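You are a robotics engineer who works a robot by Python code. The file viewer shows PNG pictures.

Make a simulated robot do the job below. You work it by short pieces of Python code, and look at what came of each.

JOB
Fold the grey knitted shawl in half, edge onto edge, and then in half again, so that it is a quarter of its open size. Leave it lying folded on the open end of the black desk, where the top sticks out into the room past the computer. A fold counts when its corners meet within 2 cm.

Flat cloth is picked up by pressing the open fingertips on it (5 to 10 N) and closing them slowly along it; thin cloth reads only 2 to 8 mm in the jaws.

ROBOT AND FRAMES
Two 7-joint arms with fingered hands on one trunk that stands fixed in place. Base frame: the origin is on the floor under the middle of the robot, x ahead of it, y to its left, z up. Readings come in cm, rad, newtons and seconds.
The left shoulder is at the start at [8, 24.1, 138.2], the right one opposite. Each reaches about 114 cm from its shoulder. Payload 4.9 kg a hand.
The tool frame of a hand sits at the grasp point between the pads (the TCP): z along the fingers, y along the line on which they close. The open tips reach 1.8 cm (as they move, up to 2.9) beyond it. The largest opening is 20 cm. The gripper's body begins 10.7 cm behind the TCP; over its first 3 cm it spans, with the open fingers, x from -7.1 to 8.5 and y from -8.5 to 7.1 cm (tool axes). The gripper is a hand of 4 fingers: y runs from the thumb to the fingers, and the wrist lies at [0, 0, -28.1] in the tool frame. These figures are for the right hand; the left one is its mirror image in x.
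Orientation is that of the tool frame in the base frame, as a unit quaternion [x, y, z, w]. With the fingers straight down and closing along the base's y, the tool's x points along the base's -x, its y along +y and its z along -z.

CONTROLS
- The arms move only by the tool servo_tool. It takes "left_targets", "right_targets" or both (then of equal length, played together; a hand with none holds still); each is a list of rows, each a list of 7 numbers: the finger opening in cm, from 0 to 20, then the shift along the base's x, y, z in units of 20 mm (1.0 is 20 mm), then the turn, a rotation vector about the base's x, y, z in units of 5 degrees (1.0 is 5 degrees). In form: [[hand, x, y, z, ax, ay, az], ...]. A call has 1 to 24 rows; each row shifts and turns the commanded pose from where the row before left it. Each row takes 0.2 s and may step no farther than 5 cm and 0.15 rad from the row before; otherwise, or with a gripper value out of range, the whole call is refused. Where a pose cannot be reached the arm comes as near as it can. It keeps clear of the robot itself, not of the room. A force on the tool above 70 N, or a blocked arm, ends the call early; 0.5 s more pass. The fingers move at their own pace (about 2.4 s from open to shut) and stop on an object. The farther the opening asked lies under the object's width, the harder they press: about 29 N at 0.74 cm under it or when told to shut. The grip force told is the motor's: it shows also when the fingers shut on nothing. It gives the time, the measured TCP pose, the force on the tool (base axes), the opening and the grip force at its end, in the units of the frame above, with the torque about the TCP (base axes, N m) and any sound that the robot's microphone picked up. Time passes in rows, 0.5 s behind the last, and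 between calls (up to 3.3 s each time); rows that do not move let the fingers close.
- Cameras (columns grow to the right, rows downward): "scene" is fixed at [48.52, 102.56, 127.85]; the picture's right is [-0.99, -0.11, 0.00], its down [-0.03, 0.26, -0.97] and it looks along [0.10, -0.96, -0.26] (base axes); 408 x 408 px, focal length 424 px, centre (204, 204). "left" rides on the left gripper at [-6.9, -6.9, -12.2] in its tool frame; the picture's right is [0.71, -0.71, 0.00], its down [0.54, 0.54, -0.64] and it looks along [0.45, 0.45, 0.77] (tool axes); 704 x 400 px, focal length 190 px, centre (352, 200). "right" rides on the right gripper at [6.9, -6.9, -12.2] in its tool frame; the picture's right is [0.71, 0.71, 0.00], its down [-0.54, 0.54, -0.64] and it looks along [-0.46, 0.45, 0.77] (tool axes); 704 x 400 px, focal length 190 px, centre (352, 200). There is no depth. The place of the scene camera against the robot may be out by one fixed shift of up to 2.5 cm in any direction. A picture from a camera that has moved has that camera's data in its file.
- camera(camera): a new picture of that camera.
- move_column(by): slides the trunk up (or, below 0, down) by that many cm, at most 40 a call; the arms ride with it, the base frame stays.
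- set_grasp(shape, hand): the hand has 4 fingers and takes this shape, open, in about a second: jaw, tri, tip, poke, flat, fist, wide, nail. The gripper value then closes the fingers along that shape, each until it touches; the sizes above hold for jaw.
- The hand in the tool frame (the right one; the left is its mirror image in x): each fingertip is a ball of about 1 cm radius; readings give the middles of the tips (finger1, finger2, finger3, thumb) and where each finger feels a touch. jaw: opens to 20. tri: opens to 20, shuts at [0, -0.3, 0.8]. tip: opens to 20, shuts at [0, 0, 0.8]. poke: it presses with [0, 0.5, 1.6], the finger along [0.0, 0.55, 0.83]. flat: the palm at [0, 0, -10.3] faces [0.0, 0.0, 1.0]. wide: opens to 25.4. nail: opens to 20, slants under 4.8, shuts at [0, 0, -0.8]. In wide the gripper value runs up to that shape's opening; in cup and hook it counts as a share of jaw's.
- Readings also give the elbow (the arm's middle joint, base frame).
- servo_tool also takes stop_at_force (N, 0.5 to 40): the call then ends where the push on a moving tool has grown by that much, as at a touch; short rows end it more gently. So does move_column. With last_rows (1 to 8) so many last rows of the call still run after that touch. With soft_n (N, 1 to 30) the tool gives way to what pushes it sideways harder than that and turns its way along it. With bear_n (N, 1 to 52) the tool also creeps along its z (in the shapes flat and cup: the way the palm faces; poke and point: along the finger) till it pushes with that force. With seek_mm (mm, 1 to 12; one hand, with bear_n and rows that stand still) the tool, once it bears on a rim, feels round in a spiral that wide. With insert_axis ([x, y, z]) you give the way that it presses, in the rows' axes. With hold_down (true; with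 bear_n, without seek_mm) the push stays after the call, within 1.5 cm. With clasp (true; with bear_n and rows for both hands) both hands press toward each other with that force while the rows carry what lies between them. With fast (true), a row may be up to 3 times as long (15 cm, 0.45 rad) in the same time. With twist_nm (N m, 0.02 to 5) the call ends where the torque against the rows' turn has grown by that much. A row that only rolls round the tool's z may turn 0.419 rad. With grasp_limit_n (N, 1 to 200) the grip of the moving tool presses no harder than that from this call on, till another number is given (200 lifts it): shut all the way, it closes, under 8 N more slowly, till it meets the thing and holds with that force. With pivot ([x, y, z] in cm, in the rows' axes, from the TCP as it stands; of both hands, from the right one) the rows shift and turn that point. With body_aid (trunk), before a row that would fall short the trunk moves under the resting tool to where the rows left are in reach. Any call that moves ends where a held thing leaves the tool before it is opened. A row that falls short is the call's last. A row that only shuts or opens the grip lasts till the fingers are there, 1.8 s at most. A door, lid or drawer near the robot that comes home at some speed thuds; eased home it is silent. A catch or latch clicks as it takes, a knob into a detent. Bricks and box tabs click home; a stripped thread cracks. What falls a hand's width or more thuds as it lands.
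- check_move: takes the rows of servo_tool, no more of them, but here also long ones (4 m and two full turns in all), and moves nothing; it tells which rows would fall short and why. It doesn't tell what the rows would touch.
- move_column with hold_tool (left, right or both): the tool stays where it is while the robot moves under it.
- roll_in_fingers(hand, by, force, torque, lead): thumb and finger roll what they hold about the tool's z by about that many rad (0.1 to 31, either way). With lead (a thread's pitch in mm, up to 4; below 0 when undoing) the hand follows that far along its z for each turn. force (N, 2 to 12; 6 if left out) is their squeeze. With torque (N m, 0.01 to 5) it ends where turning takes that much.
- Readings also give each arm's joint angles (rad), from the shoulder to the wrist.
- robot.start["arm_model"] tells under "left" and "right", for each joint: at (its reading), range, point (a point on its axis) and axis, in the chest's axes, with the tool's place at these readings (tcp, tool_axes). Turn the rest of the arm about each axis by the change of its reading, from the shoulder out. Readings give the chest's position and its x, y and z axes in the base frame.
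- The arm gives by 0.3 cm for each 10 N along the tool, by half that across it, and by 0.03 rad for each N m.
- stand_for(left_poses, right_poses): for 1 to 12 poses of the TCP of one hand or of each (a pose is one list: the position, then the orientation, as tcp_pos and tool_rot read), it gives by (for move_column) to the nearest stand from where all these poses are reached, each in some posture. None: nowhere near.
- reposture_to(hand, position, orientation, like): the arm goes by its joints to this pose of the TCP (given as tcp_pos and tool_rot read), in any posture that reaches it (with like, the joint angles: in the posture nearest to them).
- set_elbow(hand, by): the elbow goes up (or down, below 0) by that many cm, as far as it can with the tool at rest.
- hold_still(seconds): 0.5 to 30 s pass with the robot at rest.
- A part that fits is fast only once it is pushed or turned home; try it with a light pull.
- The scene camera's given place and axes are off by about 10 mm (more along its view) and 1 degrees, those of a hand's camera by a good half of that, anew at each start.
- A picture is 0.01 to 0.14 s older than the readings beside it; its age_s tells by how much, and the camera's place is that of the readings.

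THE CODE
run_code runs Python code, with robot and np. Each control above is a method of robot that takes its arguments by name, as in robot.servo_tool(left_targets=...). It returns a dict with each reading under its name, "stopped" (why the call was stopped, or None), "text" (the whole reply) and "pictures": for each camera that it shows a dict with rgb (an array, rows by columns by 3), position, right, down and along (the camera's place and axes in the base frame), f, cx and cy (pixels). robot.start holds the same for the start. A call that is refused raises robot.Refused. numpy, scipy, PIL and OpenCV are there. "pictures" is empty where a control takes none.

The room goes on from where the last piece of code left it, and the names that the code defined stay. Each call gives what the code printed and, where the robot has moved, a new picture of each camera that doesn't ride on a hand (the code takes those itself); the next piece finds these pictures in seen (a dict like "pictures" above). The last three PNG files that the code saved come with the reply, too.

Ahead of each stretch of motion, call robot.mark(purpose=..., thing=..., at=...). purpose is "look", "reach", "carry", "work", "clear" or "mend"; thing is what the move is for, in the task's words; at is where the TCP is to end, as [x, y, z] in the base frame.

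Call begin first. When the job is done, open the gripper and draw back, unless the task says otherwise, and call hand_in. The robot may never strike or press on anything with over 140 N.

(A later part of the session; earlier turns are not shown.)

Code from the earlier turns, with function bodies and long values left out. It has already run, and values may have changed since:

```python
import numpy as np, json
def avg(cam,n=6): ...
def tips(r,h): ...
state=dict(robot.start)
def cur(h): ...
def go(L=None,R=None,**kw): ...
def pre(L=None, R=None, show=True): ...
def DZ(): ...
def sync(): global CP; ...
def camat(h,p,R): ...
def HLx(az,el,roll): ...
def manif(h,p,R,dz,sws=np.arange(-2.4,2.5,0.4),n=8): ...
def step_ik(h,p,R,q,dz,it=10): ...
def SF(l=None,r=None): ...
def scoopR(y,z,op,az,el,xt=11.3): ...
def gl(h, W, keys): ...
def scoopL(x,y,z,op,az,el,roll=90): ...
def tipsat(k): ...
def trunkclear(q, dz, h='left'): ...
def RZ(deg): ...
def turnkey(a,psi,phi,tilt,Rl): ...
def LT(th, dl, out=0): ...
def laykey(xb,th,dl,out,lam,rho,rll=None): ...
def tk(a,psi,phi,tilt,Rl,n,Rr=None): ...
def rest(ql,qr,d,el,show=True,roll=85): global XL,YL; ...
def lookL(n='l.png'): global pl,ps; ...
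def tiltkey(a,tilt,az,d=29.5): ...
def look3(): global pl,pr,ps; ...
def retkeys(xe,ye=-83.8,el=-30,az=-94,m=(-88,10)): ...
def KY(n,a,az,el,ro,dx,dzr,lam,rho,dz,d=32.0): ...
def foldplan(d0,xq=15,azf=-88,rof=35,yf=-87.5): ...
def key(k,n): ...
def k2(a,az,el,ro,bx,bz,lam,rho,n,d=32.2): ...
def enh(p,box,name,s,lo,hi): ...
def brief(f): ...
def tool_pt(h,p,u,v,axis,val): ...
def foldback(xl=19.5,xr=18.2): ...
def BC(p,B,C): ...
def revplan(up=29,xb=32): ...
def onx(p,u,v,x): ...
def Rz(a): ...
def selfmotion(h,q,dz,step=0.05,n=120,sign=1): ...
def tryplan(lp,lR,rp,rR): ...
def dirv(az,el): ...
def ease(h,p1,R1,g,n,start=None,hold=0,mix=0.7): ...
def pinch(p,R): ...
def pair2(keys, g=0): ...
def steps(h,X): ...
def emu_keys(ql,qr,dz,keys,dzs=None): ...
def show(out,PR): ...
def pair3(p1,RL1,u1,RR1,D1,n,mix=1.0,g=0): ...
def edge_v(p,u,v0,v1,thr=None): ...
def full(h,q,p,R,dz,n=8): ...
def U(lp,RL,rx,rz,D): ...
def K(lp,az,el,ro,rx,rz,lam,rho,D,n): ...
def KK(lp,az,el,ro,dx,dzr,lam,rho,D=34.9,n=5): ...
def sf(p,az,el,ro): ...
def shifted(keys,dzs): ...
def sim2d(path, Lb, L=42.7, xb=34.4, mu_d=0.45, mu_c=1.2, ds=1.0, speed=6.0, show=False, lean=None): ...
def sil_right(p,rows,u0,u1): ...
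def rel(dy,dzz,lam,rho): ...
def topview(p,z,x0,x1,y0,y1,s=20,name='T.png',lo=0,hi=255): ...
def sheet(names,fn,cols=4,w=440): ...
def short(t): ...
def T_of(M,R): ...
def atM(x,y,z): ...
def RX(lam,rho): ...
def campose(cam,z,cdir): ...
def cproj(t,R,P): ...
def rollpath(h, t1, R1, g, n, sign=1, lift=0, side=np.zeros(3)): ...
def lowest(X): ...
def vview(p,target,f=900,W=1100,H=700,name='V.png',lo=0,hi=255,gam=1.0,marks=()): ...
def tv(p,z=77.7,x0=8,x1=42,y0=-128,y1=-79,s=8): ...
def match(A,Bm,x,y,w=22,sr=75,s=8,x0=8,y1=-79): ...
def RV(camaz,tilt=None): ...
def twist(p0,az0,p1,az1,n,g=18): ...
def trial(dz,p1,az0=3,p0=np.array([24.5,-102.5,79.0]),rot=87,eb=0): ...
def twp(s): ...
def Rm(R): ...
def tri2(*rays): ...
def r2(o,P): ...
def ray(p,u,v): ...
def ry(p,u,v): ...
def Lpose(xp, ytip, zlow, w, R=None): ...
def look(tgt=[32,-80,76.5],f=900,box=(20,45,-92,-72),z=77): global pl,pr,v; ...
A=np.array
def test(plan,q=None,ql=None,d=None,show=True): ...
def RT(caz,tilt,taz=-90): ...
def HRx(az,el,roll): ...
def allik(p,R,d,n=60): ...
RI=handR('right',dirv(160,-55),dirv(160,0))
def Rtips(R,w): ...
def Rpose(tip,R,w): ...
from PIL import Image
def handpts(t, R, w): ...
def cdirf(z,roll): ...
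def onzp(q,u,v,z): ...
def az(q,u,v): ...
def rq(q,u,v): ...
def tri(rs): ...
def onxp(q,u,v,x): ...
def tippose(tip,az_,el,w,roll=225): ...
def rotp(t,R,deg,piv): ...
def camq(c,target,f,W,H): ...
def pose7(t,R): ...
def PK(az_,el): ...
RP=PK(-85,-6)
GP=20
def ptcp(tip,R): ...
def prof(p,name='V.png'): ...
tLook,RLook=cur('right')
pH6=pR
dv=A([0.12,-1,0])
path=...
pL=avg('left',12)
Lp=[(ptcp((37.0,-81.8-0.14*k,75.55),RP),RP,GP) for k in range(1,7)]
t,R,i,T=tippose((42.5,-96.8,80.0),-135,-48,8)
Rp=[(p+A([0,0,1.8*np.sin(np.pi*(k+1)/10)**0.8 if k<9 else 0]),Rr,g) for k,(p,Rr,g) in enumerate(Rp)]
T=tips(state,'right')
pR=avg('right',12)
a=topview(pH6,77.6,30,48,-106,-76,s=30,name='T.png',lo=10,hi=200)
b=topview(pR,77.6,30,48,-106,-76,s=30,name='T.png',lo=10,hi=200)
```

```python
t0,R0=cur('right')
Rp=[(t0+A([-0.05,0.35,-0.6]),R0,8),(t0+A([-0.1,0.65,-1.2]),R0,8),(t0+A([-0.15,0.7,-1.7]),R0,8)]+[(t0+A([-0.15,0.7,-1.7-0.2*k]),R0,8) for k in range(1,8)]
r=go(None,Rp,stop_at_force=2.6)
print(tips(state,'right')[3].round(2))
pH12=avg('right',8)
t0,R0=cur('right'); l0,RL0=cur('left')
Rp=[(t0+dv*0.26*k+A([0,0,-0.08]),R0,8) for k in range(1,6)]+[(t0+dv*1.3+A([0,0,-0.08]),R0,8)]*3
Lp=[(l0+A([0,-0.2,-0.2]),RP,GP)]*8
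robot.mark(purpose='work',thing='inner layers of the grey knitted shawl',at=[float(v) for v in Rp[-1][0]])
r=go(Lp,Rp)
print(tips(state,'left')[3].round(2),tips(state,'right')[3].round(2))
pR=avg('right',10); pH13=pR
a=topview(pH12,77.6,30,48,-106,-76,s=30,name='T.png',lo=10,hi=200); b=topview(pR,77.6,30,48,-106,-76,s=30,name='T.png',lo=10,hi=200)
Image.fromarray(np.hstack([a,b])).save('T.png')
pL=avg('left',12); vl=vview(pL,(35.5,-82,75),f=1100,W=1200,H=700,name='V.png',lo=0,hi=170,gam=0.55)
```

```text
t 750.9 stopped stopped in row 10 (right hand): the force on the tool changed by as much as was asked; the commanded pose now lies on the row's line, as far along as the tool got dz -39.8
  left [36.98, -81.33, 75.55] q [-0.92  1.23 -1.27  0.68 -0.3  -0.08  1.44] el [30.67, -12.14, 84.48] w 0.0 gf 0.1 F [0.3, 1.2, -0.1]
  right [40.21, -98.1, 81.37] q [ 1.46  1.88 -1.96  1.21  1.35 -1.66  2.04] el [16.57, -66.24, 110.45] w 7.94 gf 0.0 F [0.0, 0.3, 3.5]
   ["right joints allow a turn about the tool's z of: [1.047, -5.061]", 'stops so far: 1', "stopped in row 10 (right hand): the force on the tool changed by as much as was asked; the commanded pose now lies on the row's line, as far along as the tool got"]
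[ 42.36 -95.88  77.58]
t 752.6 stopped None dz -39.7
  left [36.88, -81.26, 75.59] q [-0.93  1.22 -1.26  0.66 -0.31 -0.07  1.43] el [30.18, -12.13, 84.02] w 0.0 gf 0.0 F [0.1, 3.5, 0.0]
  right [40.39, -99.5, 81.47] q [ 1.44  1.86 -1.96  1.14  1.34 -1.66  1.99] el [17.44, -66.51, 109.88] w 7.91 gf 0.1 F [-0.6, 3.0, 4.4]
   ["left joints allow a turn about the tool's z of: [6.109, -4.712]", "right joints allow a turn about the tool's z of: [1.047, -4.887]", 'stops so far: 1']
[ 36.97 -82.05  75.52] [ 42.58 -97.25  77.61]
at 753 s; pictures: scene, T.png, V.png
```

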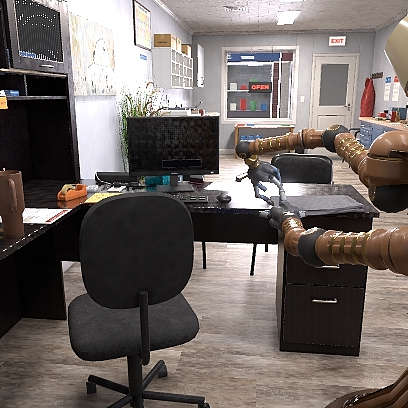

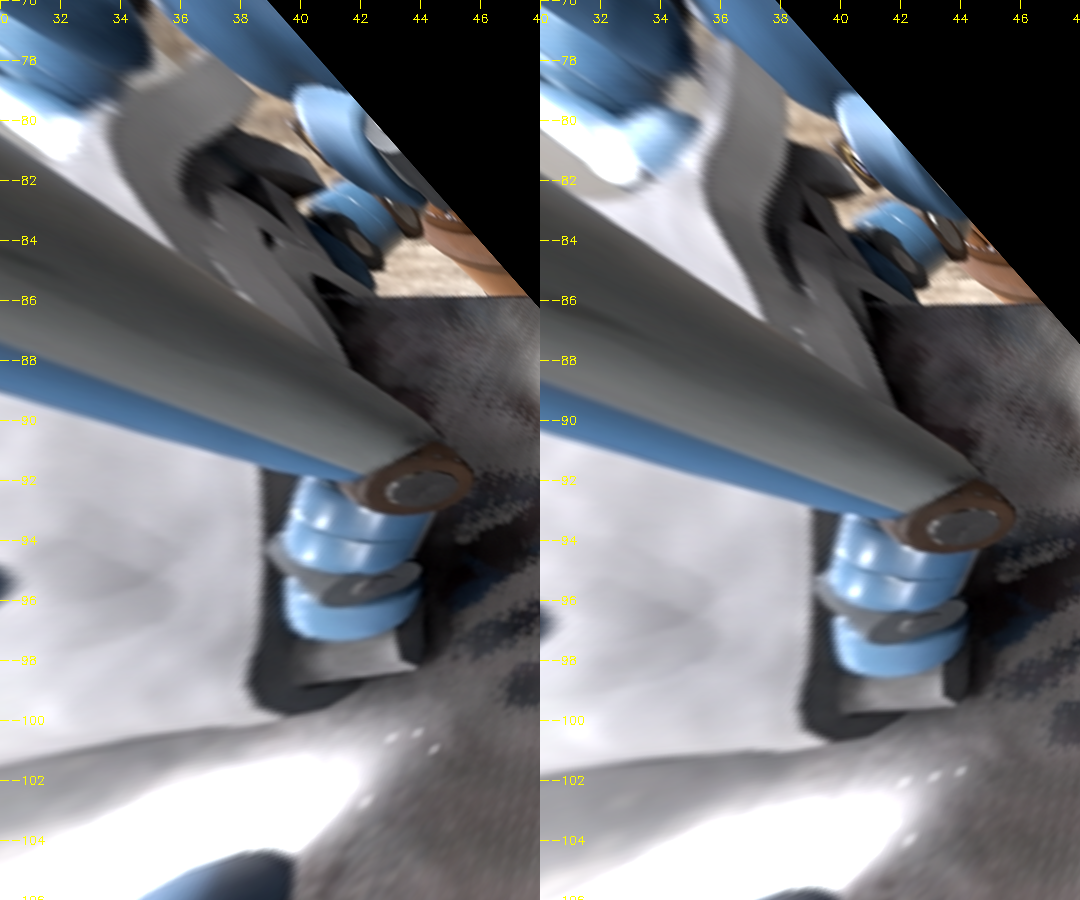

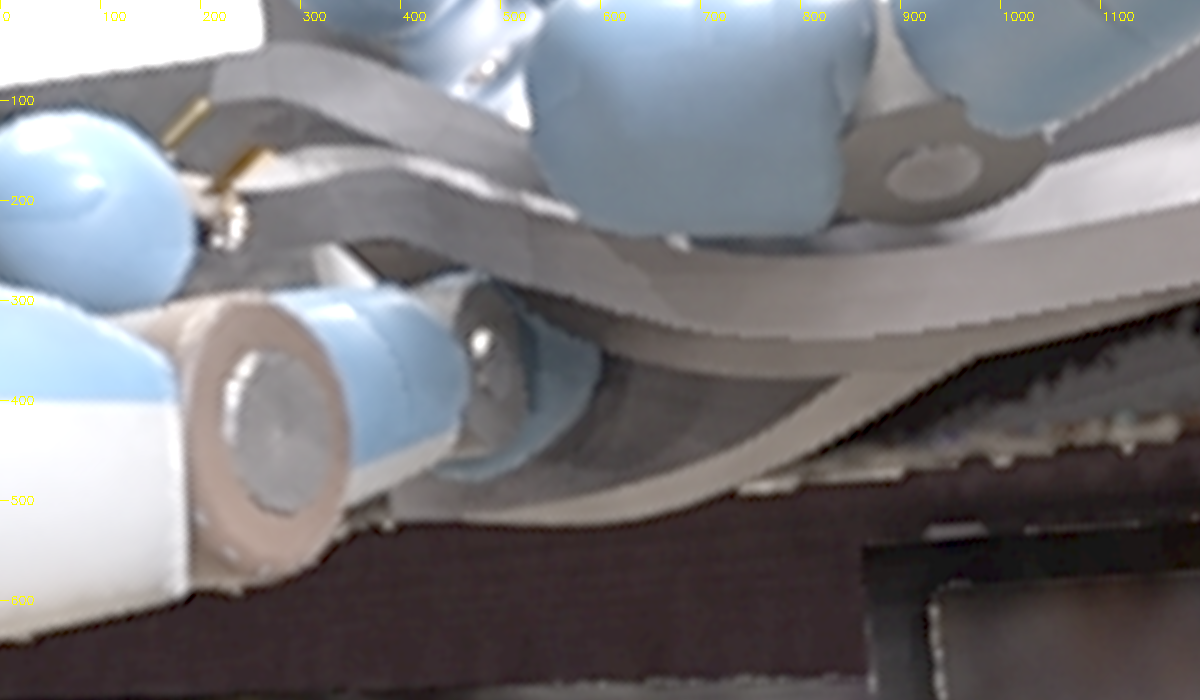

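```python
t0,R0=cur('right'); l0,RL0=cur('left')
Rp=[(t0+dv*min(0.1*k,0.5)+A([0,0,0.0]),R0,8) for k in range(1,11)]
Lp=[(l0+A([0,-0.3,-0.2]),RP,GP)]+[(l0+A([0.05*k,-0.45,-0.2-0.26*k]),RP,GP) for k in range(1,8)]
robot.mark(purpose='work',thing='bottom layer of the grey knitted shawl',at=[float(v) for v in Lp[-1][0]])
r=go(Lp,Rp)
print(tips(state,'left')[3].round(2),tips(state,'right')[3].round(2))
pR=avg('right',10); pH14=pR
a=topview(pH13,77.6,30,48,-106,-76,s=30,name='T.png',lo=10,hi=200); b=topview(pR,77.6,30,48,-106,-76,s=30,name='T.png',lo=10,hi=200)
Image.fromarray(np.hstack([a,b])).save('T.png')
pL=avg('left',12); vl=vview(pL,(35.5,-82,75),f=1100,W=1200,H=700,name='V.png',lo=0,hi=170,gam=0.55)
```

```text
t 755.3 stopped None dz -39.8
  left [37.39, -81.52, 73.58] q [-1.    1.18 -1.08  0.56 -0.4  -0.    1.36] el [27.61, -12.8, 82.59] w 0.0 gf 0.1 F [-0.7, 21.3, 8.5]
  right [40.39, -99.81, 81.46] q [ 1.44  1.86 -1.96  1.12  1.33 -1.65  1.98] el [17.94, -66.63, 109.4] w 7.88 gf 0.1 F [-0.4, 1.8, 3.9]
   ["left joints allow a turn about the tool's z of: [5.236, -3.316]", "right joints allow a turn about the tool's z of: [1.047, -4.887]", 'stops so far: 1']
[ 37.47 -82.2   73.76] [ 42.61 -97.53  77.47]
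at 755 s; pictures: scene, T.png, V.png
```

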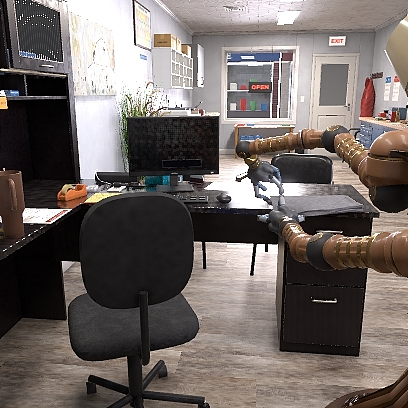

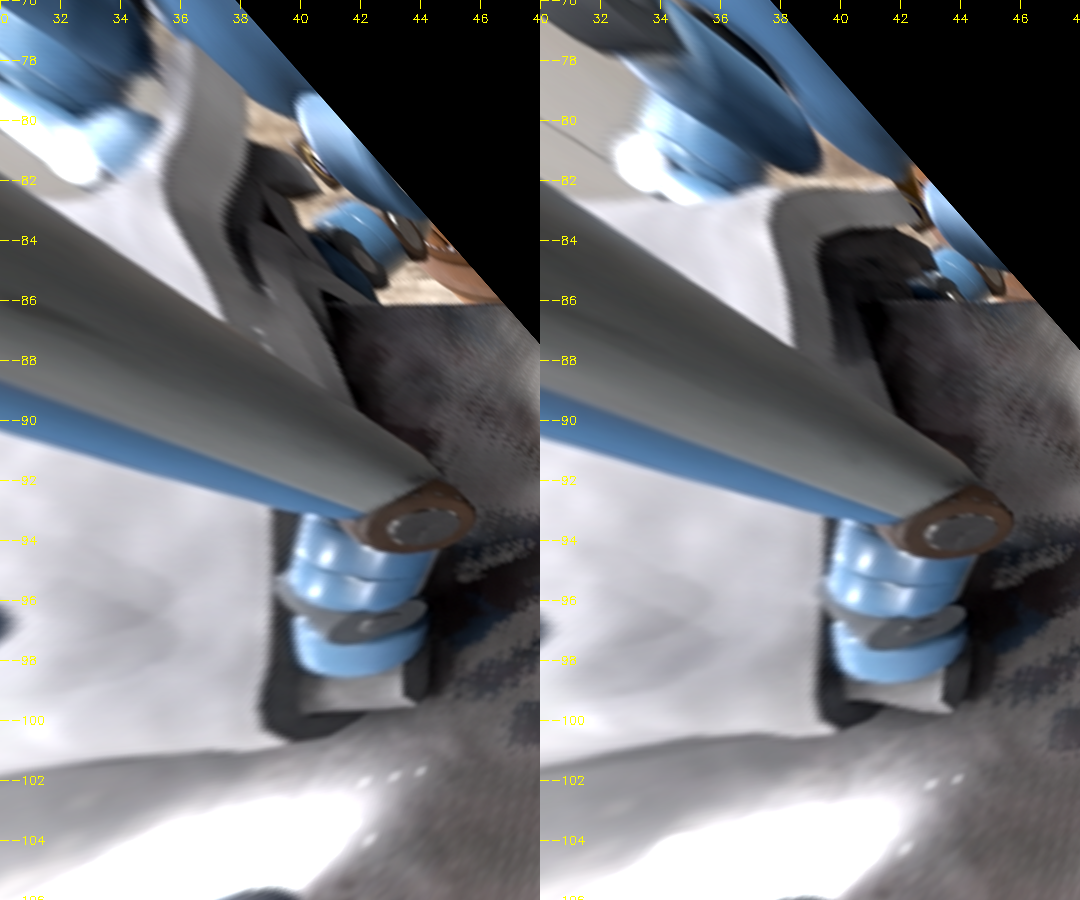

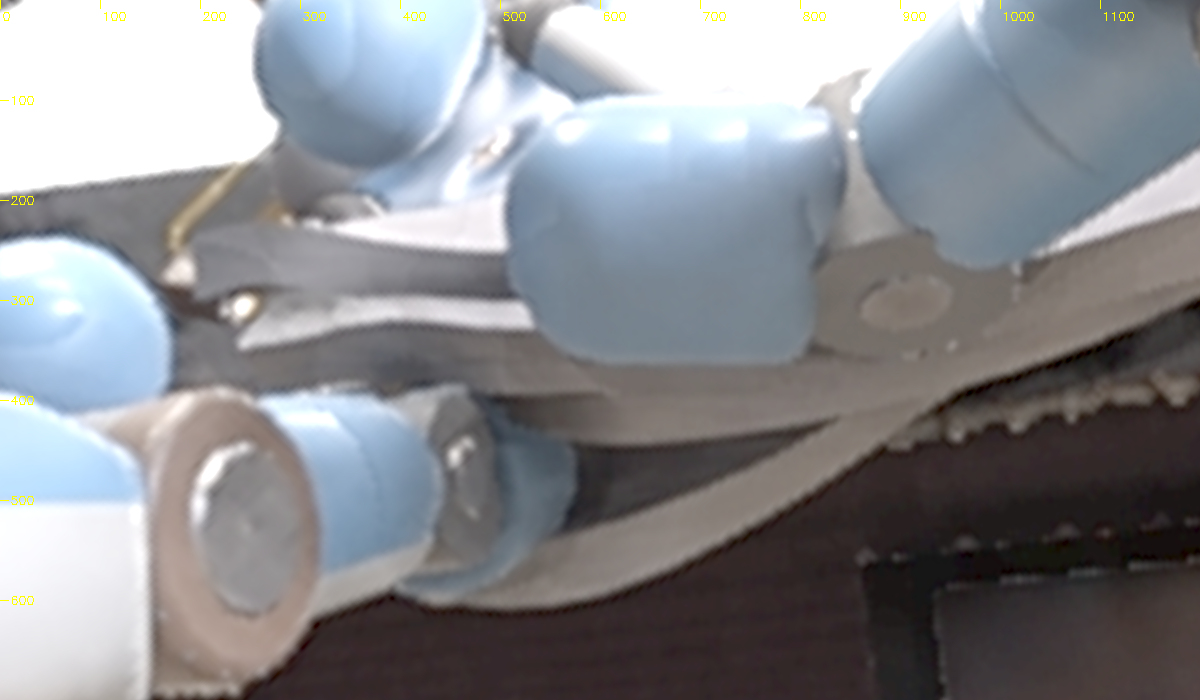

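```python
t0,R0=cur('right'); l0,RL0=cur('left')
Rp=[(t0+A([0,-0.1,0.05]),R0,8),(t0+A([0,-0.15,0.12]),R0,8)]+[(t0+A([0,-0.2,0.15]),R0,8)]*5
Lp=[(l0+A([0,0,-0.1]),RP,GP)]*4+[(l0+A([0,0.3,-0.1]),RP,GP),(l0+A([0,0.6,-0.1]),RP,GP),(l0+A([0,0.9,-0.1]),RP,GP)]
robot.mark(purpose='clear',thing='bottom layer of the grey knitted shawl',at=[float(v) for v in Lp[-1][0]])
r=go(Lp,Rp)
pR=avg('right',8); pH15=pR
a=topview(pH14,77.6,30,48,-106,-76,s=30,name='T.png',lo=10,hi=200); b=topview(pR,77.6,30,48,-106,-76,s=30,name='T.png',lo=10,hi=200)
Image.fromarray(np.hstack([a,b])).save('T.png')
t0,R0=cur('right'); st=(t0+A([0.1,0,1.5]),R0)
Rp=[(t0+A([0,0,0.7]),R0,8),st+(8,)]+ease('right',tLook+A([0,0.1,0.2]),RLook,5,10,start=st)
Rp=[(p+A([0,0,1.8*np.sin(np.pi*max(k-1,0)/10)]),Rr,g) for k,(p,Rr,g) in enumerate(Rp)]
robot.mark(purpose='look',thing='corners of the grey knitted shawl',at=[float(v) for v in tLook])
r=go(None,Rp)
print(tips(state,'left')[3].round(2))
pR=avg('right',20); vR=prof(pR)
```

```text
t 757.1 stopped None dz -39.7
  left [37.36, -81.12, 73.33] q [-0.95  1.18 -1.16  0.63 -0.37 -0.04  1.38] el [29.11, -11.98, 82.9] w 0.0 gf 0.0 F [0.3, 0.1, -0.6]
  right [40.42, -100.13, 81.6] q [ 1.44  1.86 -1.96  1.12  1.33 -1.66  1.98] el [17.46, -66.39, 109.63] w 8.01 gf 0.1 F [-0.5, 0.0, 2.5]
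   ["left joints allow a turn about the tool's z of: [6.109, -4.712]", "right joints allow a turn about the tool's z of: [1.047, -4.887]", 'stops so far: 1']
t 759.9 stopped None dz -39.5
  left [37.4, -81.12, 73.31] q [-0.96  1.17 -1.15  0.63 -0.37 -0.04  1.37] el [29.13, -12.29, 82.49] w 0.0 gf 0.0 F [1.0, -0.6, 0.6]
  right [43.93, -90.25, 81.88] q [ 1.21  1.9  -2.23  1.35  1.2  -1.92  1.55] el [26.18, -63.23, 110.48] w 4.95 gf 0.0 F [-0.5, 0.0, -0.4]
   ["right joints allow a turn about the tool's z of: [1.396, -4.538]", 'stops so far: 1']
[ 37.46 -81.92  73.3 ]
at 760 s; pictures: scene, T.png, V.png
```

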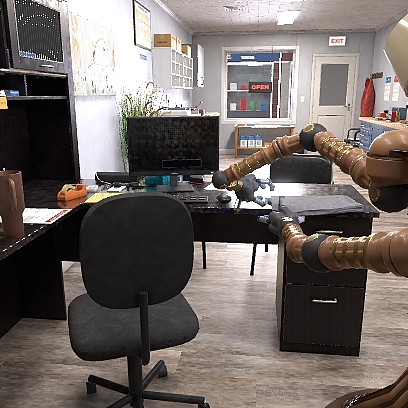

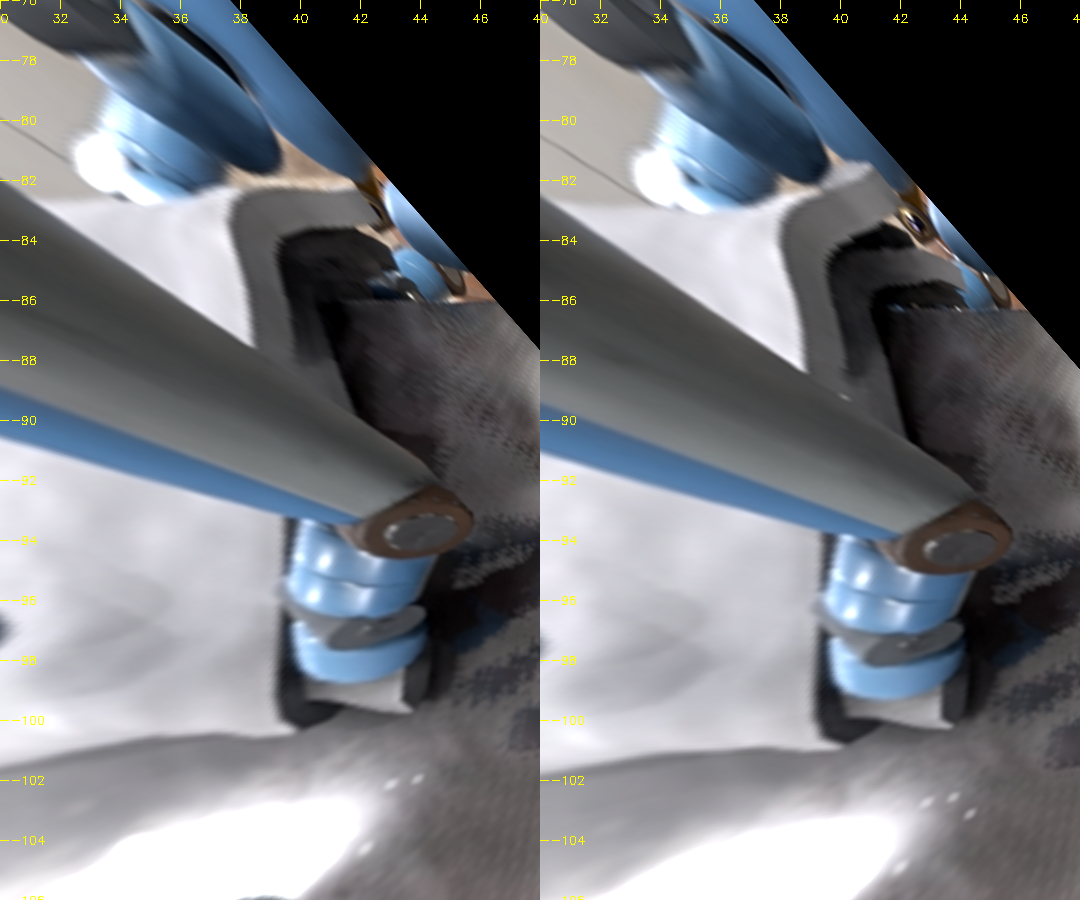

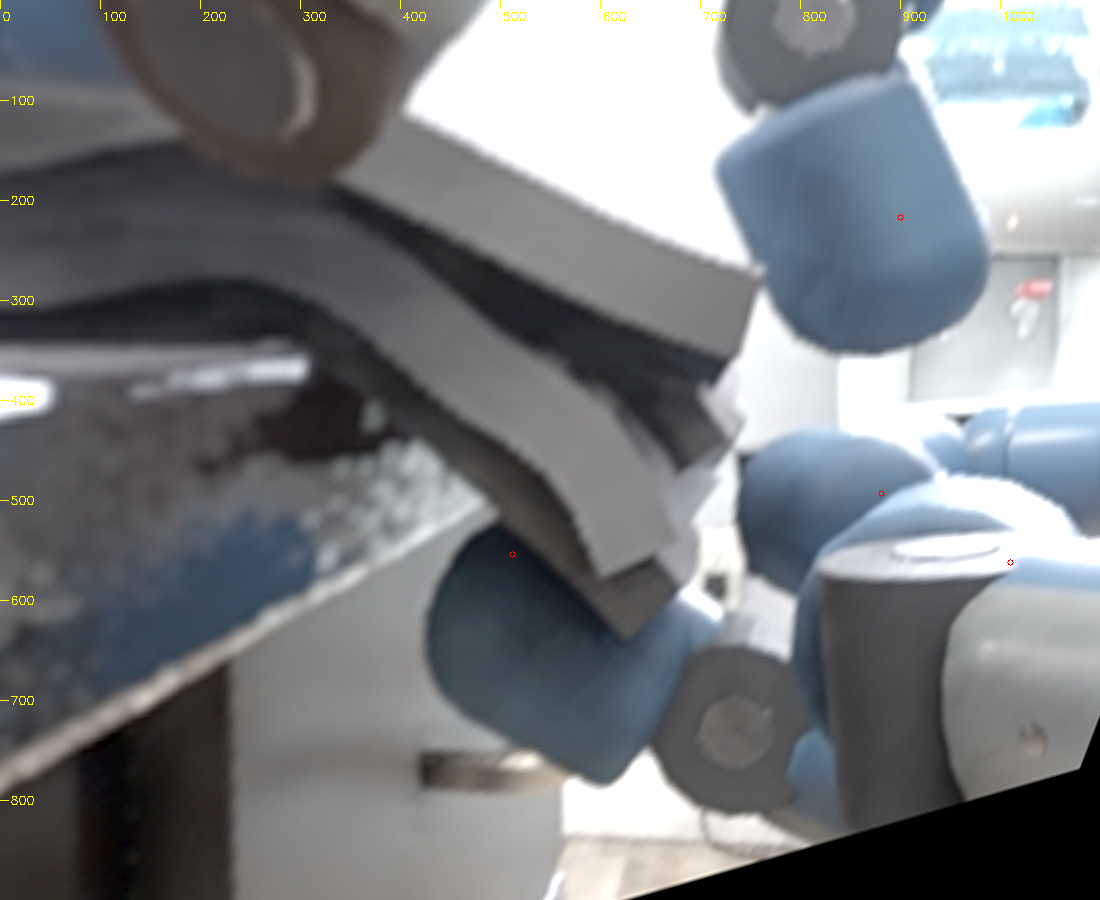

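```python
path=[(-81.6,73.5),(-81.2,73.9),(-80.8,74.5),(-80.6,75.0)]
Lp=[(ptcp((37.0,y,z),RP),RP,GP) for y,z in path]
robot.mark(purpose='work',thing='corners of the grey knitted shawl',at=[float(v) for v in Lp[-1][0]])
r=go(Lp,None)
print(tips(state,'left').round(2))
pR=avg('right',24); pP3=pR; vR=prof(pR)
pL=avg('left',16); vl=vview(pL,(37.5,-80,76),f=1300,W=1200,H=700,name='V2.png',lo=0,hi=170,gam=0.55)
```

```text
t 761.0 stopped None dz -39.5
  left [36.93, -79.7, 75.02] q [-0.86  1.2  -1.31  0.8  -0.26 -0.14  1.4 ] el [32.53, -10.26, 83.44] w 0.0 gf 0.2 F [0.5, 0.0, -0.2]
  right [43.9, -90.26, 81.89] q [ 1.21  1.9  -2.23  1.35  1.2  -1.92  1.55] el [26.18, -63.23, 110.48] w 4.95 gf 0.1 F [0.6, 0.8, 0.4]
   ["left joints allow a turn about the tool's z of: [6.109, -4.712]", 'stops so far: 1']
[[ 33.17 -76.28  75.4 ]
 [ 36.65 -76.33  78.72]
 [ 39.97 -75.55  75.48]
 [ 36.99 -80.5   75.01]]
at 761 s; pictures: scene, V.png, V2.png
```

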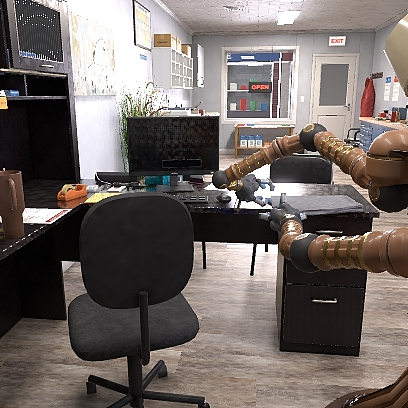

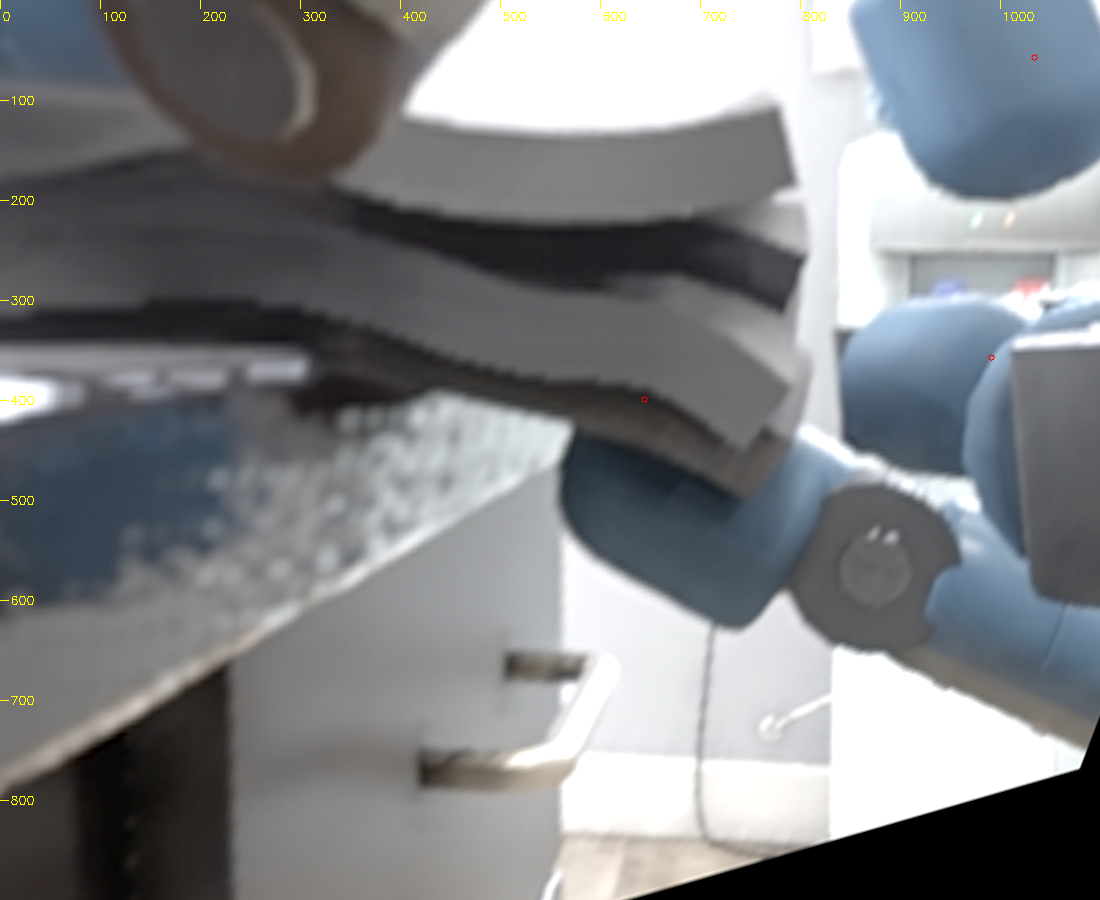

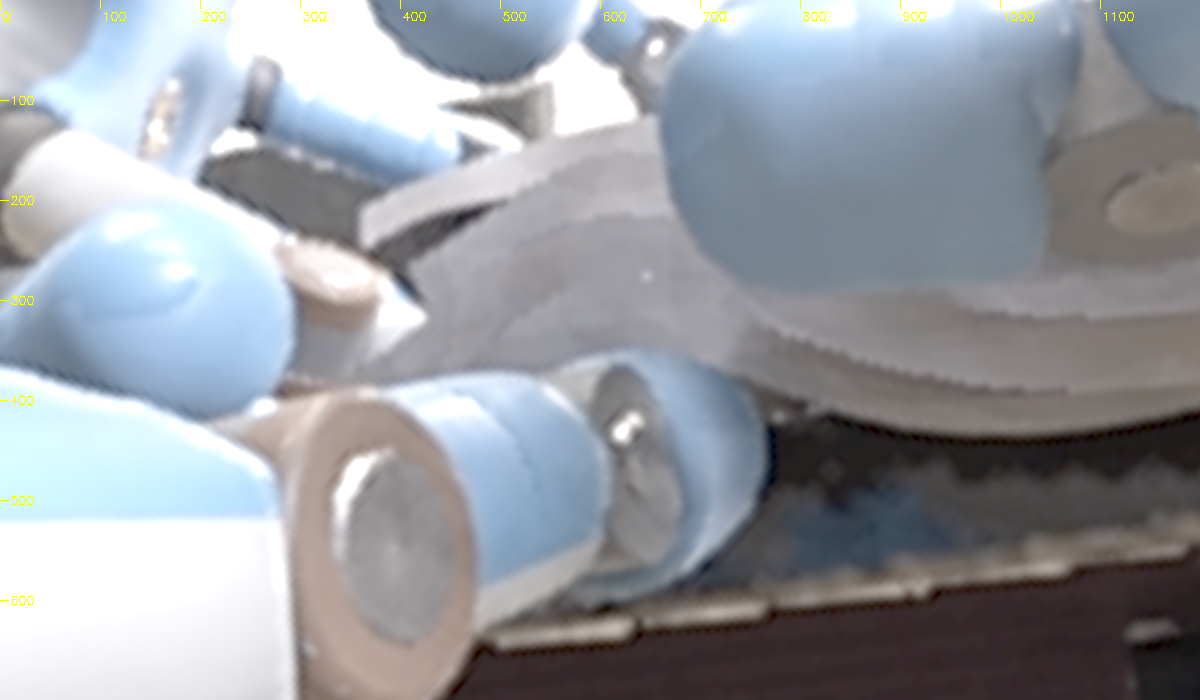

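```python
t0,R0=cur('right')
tD=A([30.3,-93.0,81.0]); RD=RT(7,0)
n=17
Rp=ease('right',tD,RD,14,n)
Rp=[(p+A([0,0,5.0*np.sin(np.pi*(k+1)/n)**0.8 if k<n-1 else 0]),Rr,5 if k<6 else 14) for k,(p,Rr,g) in enumerate(Rp)]
for p,Rr,g in Rp:
    hp=handpts(p,Rr,g); lo=min(hp[:-1],key=lambda a:a[0][2]-a[1]); print(lo[0].round(1),hp[-1][0].round(1))
piv=A([4,-93,0])
fut=[(tD-A([0,0,1.8]),RD,14)]+[rotp(tD-A([0,0,1.8]),RD,d,piv)+(14,) for d in (-5,-10,-15,-20)]
pre(None,Rp+fut)
```

```text
[ 52.1 -89.1  80.5] [ 54.3 -80.   78.5]
[ 43.1 -85.2  81.3] [ 54.2 -80.2  80.1]
[ 42.7 -85.2  82.2] [ 54.  -80.6  81.7]
[ 40.6 -88.5  82.7] [ 53.7 -81.1  83.4]
[ 40.  -88.6  83.2] [ 53.3 -81.7  85.1]
[ 39.3 -88.6  83.6] [ 52.7 -82.4  86.8]
[ 39.1 -85.   81.4] [ 51.9 -83.2  88.5]
[ 38.7 -85.1  81.8] [ 51.  -84.2  90. ]
[ 38.4 -85.2  82.1] [ 49.8 -85.2  91.4]
[ 37.9 -85.3  82.4] [ 48.5 -86.2  92.7]
[ 37.5 -85.5  82.6] [ 47.1 -87.3  93.6]
[ 37.1 -85.7  82.6] [ 45.6 -88.3  94.3]
[ 36.6 -85.9  82.6] [ 44.2 -89.3  94.8]
[ 36.2 -86.2  82.3] [ 42.8 -90.2  94.9]
[ 35.8 -86.4  81.9] [ 41.6 -90.9  94.7]
[ 35.4 -86.6  81.3] [ 40.6 -91.4  94.2]
[ 36.6 -97.9  80.2] [ 40.  -91.8  93.2]
left 22 [-0.86  1.2  -1.31  0.8  -0.26 -0.14  1.4 ] e0.00 (0.77, 4) [ 33. -11.  83.]
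right 22 [ 1.7   1.92 -2.08  0.93  2.17 -1.41  1.67] e0.04 (0.03, 1) [  6. -67. 112.]
clear (np.float64(7.0), 'fing', 'palm') | every row is in reach
at 761 s; pictures: scene
```

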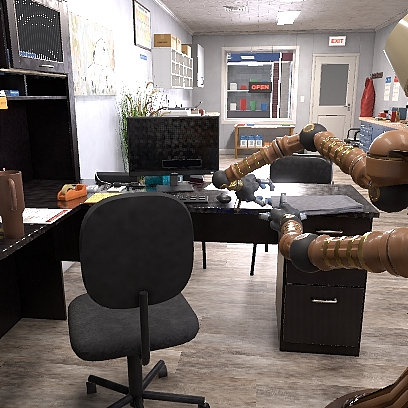

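```python
robot.mark(purpose='reach',thing='grey knitted shawl',at=[30.3,-93.0,79.2])
r=go(None,Rp)
print(tips(state,'right').round(2))
pR=avg('right',8)
topview(pR,78.0,-8,48,-112,-74,s=22,name='T.png',lo=20,hi=230)
```

```text
t 765.0 stopped None dz -39.7
  left [36.93, -79.59, 75.06] q [-0.85  1.2  -1.31  0.81 -0.26 -0.15  1.4 ] el [32.71, -10.14, 83.26] w 0.0 gf 0.0 F [0.1, 0.6, -0.4]
  right [30.45, -93.04, 81.07] q [ 1.87  1.98 -1.87  1.33  2.04 -1.4   1.59] el [-0.53, -64.76, 114.96] w 13.93 gf 0.0 F [0.1, -0.5, -0.3]
   ["right joints allow a turn about the tool's z of: [1.571, -4.538]", 'stops so far: 1']
[[ 36.83 -97.98  80.29]
 [ 25.64 -99.21  80.27]
 [ 24.25 -88.17  80.18]
 [ 35.35 -86.65  80.34]]
at 765 s; pictures: scene, T.png
```

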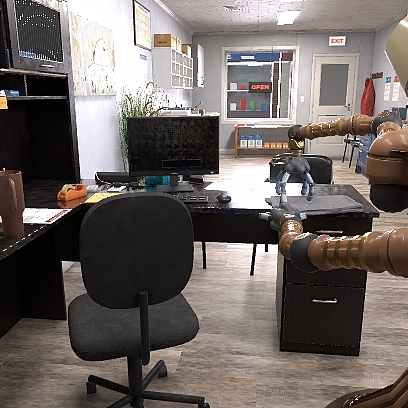

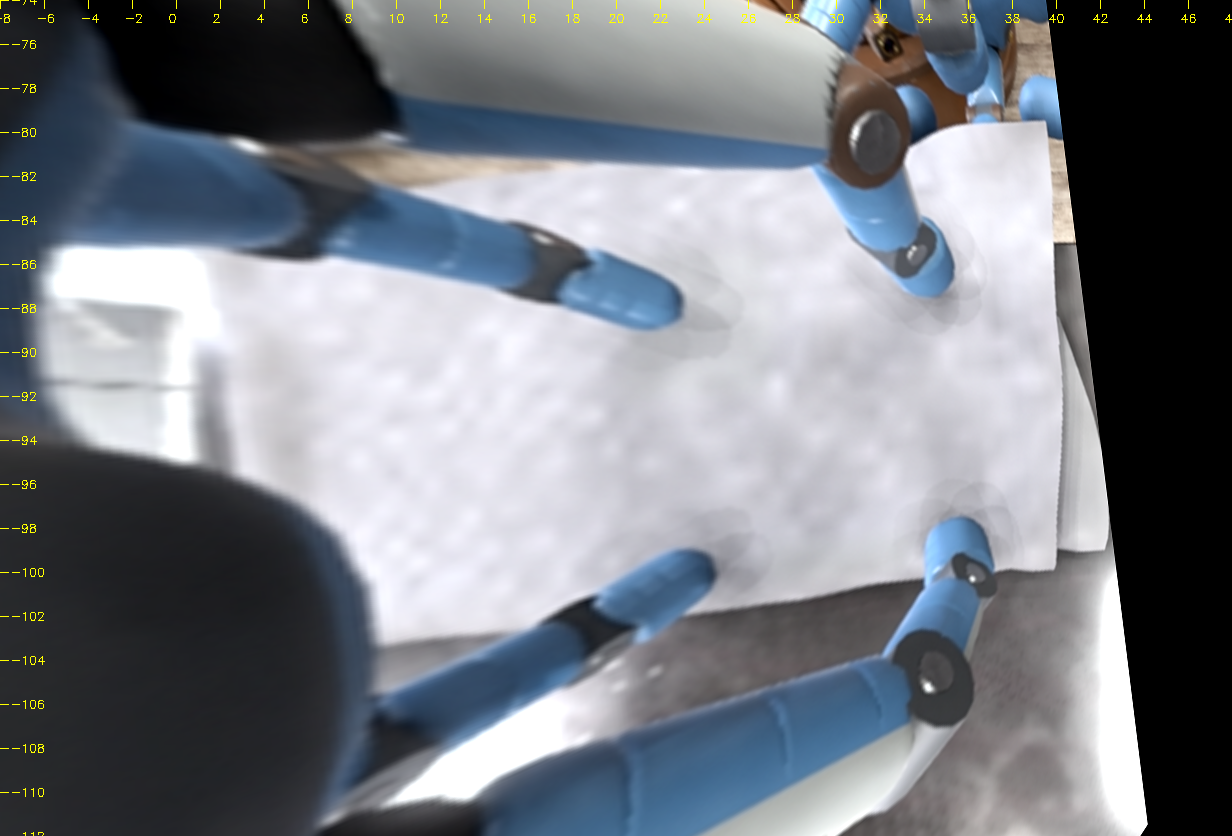

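```python
t0,R0=cur('right')
Rp=[(t0+A([-0.2,0.6,-0.3]),R0,14),(t0+A([-0.4,1.2,-0.7]),R0,14)]+[(t0+A([-0.4,1.3,-0.7-0.25*k]),R0,14) for k in range(1,8)]
r=go(None,Rp,stop_at_force=5)
print(tips(state,'right').round(2))
t0,R0=cur('right'); t0=t0+A([0,0,-0.2])
n=18
piv=A([2.5,-93,0])
Rp=[(t0,R0,14)]+[rotp(t0,R0,-10*(0.6*(3*(k/n)**2-2*(k/n)**3)+0.4*k/n),piv)+(14,) for k in range(1,n+1)]
Rp=[(t0,R0,14)]+[rotp(t0,R0,-19*(0.6*(3*(k/n)**2-2*(k/n)**3)+0.4*k/n),piv)+(14,) for k in range(1,n+1)]
l0,RL0=cur('left')
Lp=[(l0,RP,GP)]*10+ease('left',A([30,-62,80]),RP,GP,9)
pre(Lp,Rp)
robot.mark(purpose='carry',thing='grey knitted shawl',at=[float(v) for v in Rp[-1][0]])
r=go(Lp,Rp)
print(tips(state,'right').round(2))
pR=avg('right',8)
topview(pR,78.0,-8,48,-118,-80,s=22,name='T.png',lo=20,hi=230)
pS=avg('scene',6); Image.fromarray(pS['rgb'][160:240,250:390]).resize((1400,800),Image.BICUBIC).save('S.png')
```

```text
t 767.6 stopped stopped in row 9 (right hand): the force on the tool changed by as much as was asked; the commanded pose now lies on the row's line, as far along as the tool got dz -39.6
  left [36.92, -79.62, 75.01] q [-0.86  1.2  -1.31  0.8  -0.26 -0.14  1.4 ] el [32.55, -10.31, 83.04] w 0.0 gf 0.0 F [0.5, -0.4, 1.0]
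  right [29.94, -91.62, 79.36] q [ 1.87  2.04 -1.98  1.4   2.12 -1.29  1.59] el [-0.28, -64.06, 117.11] w 13.97 gf 0.0 F [-0.2, 0.3, 3.8]
   ["right joints allow a turn about the tool's z of: [1.396, -4.538]", 'stops so far: 1', "stopped in row 9 (right hand): the force on the tool changed by as much as was asked; the commanded pose now lies on the row's line, as far along as the tool got"]
[[ 36.32 -96.56  78.58]
 [ 25.03 -97.95  78.57]
 [ 23.67 -86.66  78.53]
 [ 34.84 -85.23  78.63]]
left 19 [-0.4   1.21 -1.57  1.71 -0.1  -0.63  1.33] e0.04 (0.77, 4) [45.  3. 82.]
right 19 [ 1.7   1.98 -2.15  1.01  2.24 -1.36  1.67] e0.01 (0.03, 1) [  6. -67. 114.]
clear (np.float64(7.7), 'fing', 'fing') | every row is in reach
t 772.6 stopped None dz -39.7
  left [30.07, -62.0, 80.07] q [-0.41  1.19 -1.55  1.7  -0.1  -0.63  1.31] el [44.7, 3.84, 82.04] w 0.0 gf 0.0 F [0.2, -0.3, 0.7]
  right [28.96, -100.69, 79.09] q [ 1.73  1.93 -2.05  1.    2.14 -1.39  1.7 ] el [4.87, -66.54, 112.58] w 14.05 gf 0.1 F [0.1, 3.0, 5.3]
   ["left joints allow a turn about the tool's z of: [5.76, -3.665]", "right joints allow a turn about the tool's z of: [1.396, -4.712]", 'stops so far: 1']
[[  33.38 -107.45   78.31]
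 [  22.26 -105.07   78.3 ]
 [  24.66  -93.96   78.26]
 [  35.68  -96.25   78.36]]
at 773 s; pictures: scene, T.png, S.png
```

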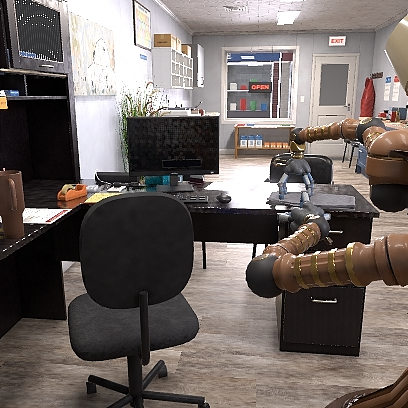

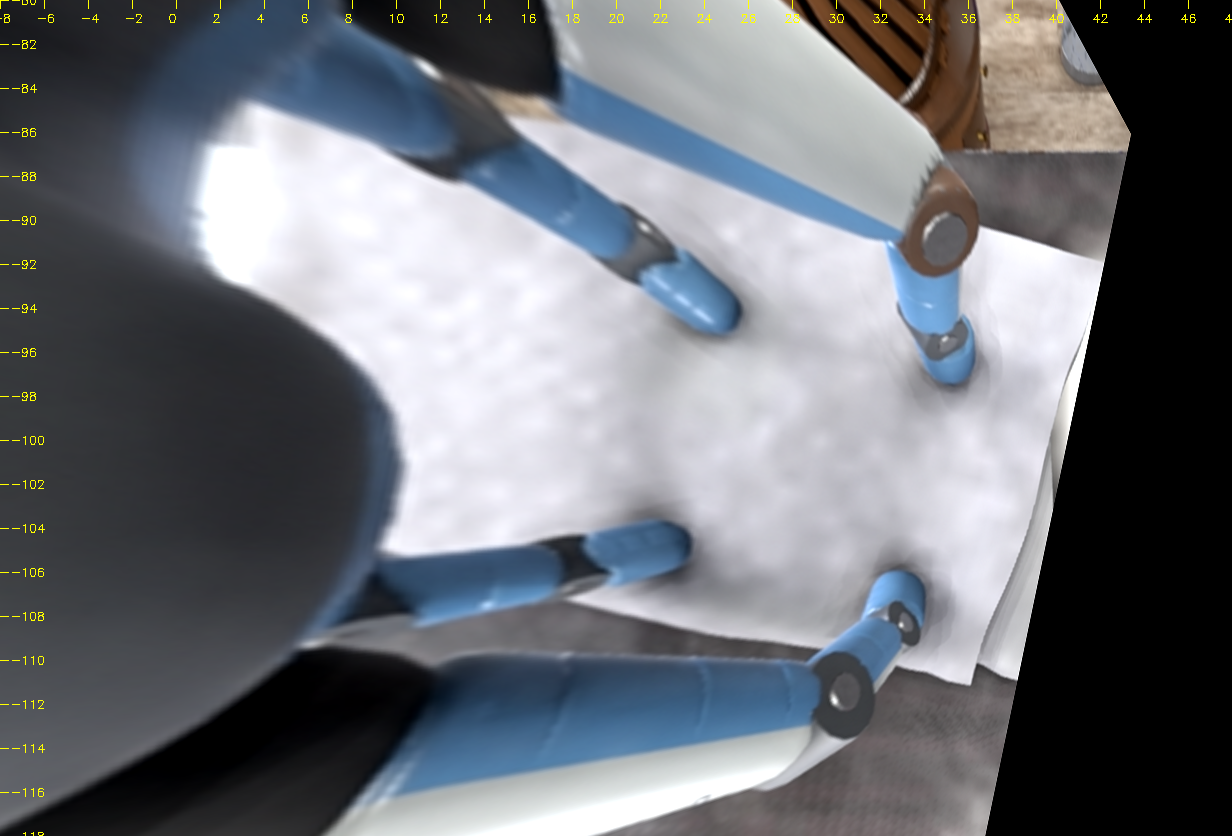

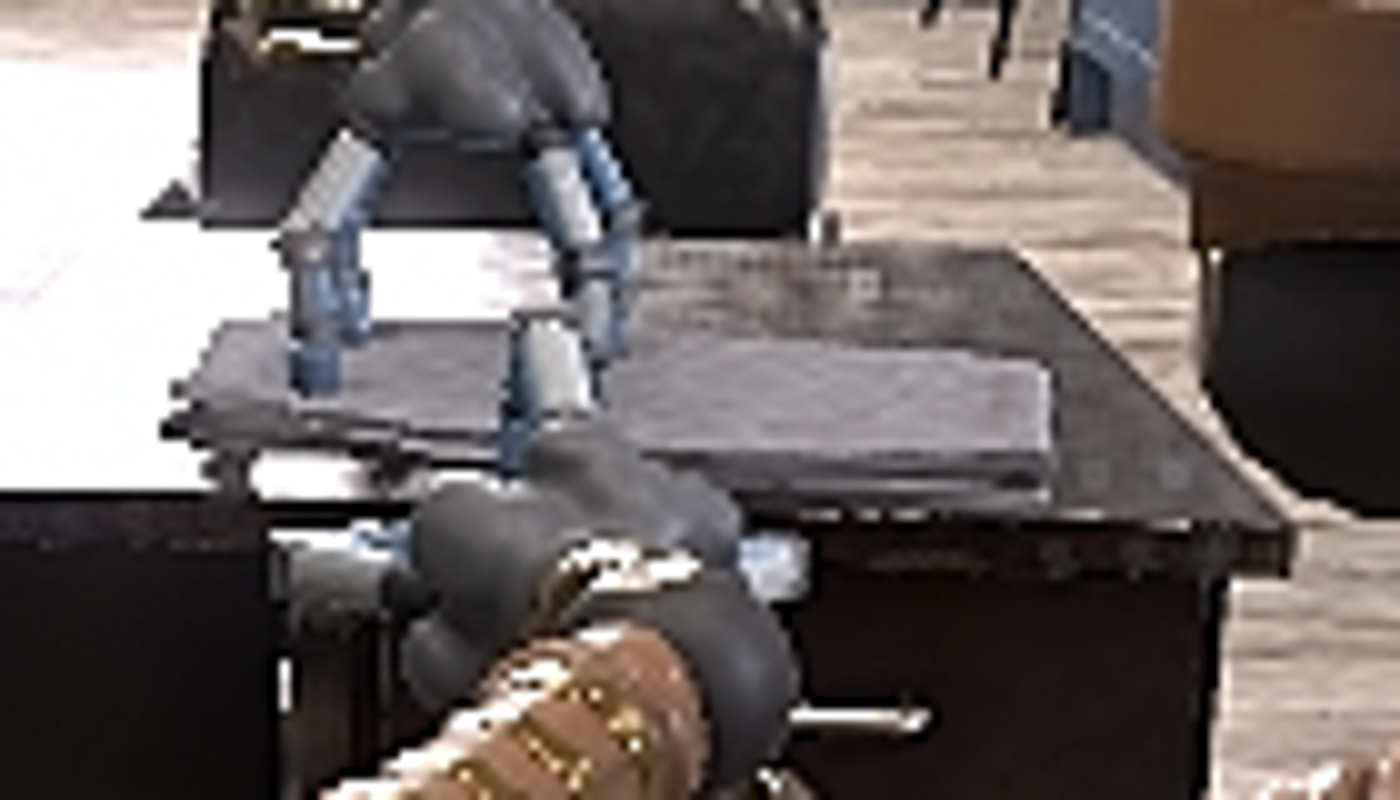

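```python
t0,R0=cur('right')
print(np.degrees(np.arctan2((RI@A([6.9,-6.9,0]))[1],(RI@A([6.9,-6.9,0]))[0])),RI[:,2])
for x,y,caz in [(14,-95.3,-13),(16,-95.7,-13),(18,-96.1,-13),(14,-95.3,77),(14,-95.3,32)]:
    tD=A([x,y,81.0]); RD=RT(caz,0); st=(t0+A([0,0,1.6]),R0)
    n=10 if caz<0 else 16
    Rp=[(t0+A([0,0,0.7]),R0,14),st+(14,)]+ease('right',tD,RD,14,n,start=st)
    Rp=[(p+A([0,0,3*np.sin(np.pi*max(k-1,0)/n)]),Rr,g) for k,(p,Rr,g) in enumerate(Rp)]
    piv=A([41,-101.5,0])
    fut=[(tD-A([0,0,1.8]),RD,14)]+[rotp(tD-A([0,0,1.8]),RD,d,piv)+(14,) for d in (4,8,12)]
    print(x,y,caz); pre(None,Rp+fut)
```

```text
160.0 [-0.54  0.2  -0.82]
14 -95.3 -13
left 16 [-0.41  1.19 -1.55  1.7  -0.1  -0.63  1.31] e0.00 (0.87, 4) [45.  3. 81.]
right 16 [ 1.84  2.13 -2.45  1.13  2.52 -1.2   1.2 ] e3.96 (0.03, 1) [  0. -63. 119.]
clear (np.float64(14.0), 'fo', 'sh') | right hand would fall short: row 8, 9, 10, 11, 12 (row 8: the arm would meet the robot's body; short by 0.9 cm and 0.0 rad; another posture of the arm reaches the last pose; with body_aid the robot looks for a place from which the rows are in reach)
16 -95.7 -13
left 16 [-0.41  1.19 -1.55  1.7  -0.1  -0.63  1.31] e0.00 (0.87, 4) [45.  3. 81.]
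right 16 [ 1.83  2.11 -2.39  1.12  2.47 -1.23  1.25] e3.11 (0.03, 1) [  0. -64. 118.]
clear (np.float64(14.0), 'fo', 'sh') | right hand would fall short: row 9, 10, 11, 12 (row 9: the arm would meet the robot's body; short by 1.4 cm and 0.0 rad; another posture of the arm reaches the last pose; with body_aid the robot looks for a place from which the rows are in reach)
18 -96.1 -13
left 16 [-0.41  1.19 -1.55  1.7  -0.1  -0.63  1.31] e0.00 (0.87, 4) [45.  3. 81.]
right 16 [ 1.82  2.09 -2.35  1.11  2.43 -1.24  1.29] e2.22 (0.03, 1) [  1. -64. 118.]
clear (np.float64(14.0), 'fo', 'sh') | right hand would fall short: row 10, 11, 12 (row 10: the arm would meet the robot's body; short by 1.4 cm and 0.0 rad; another posture of the arm reaches the last pose; with body_aid the robot looks for a place from which the rows are in reach)
14 -95.3 77
left 22 [-0.41  1.19 -1.55  1.7  -0.1  -0.63  1.31] e0.00 (0.87, 4) [45.  3. 81.]
right 22 [ 1.84  2.13 -2.45  1.13  2.52 -1.2  -0.37] e3.96 (0.03, 1) [  0. -63. 119.]
clear (np.float64(14.0), 'fo', 'sh') | right hand would fall short: row 12, 13, 14, 15, 16, 17, 18 (row 12: the arm would meet the robot's body; short by 1.3 cm and 0.122 rad; another posture of the arm reaches the last pose; with body_aid the robot looks for a place from which the rows are in reach)
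14 -95.3 32
left 22 [-0.41  1.19 -1.55  1.7  -0.1  -0.63  1.31] e0.00 (0.87, 4) [45.  3. 81.]
right 22 [ 1.84  2.13 -2.45  1.13  2.52 -1.2   0.42] e3.96 (0.03, 1) [  0. -63. 119.]
clear (np.float64(14.0), 'fo', 'sh') | right hand would fall short: row 12, 13, 14, 15, 16, 17, 18 (row 12: the arm would meet the robot's body; short by 1.3 cm and 0.07 rad; another posture of the arm reaches the last pose; with body_aid the robot looks for a place from which the rows are in reach)
at 773 s; pictures: scene
```

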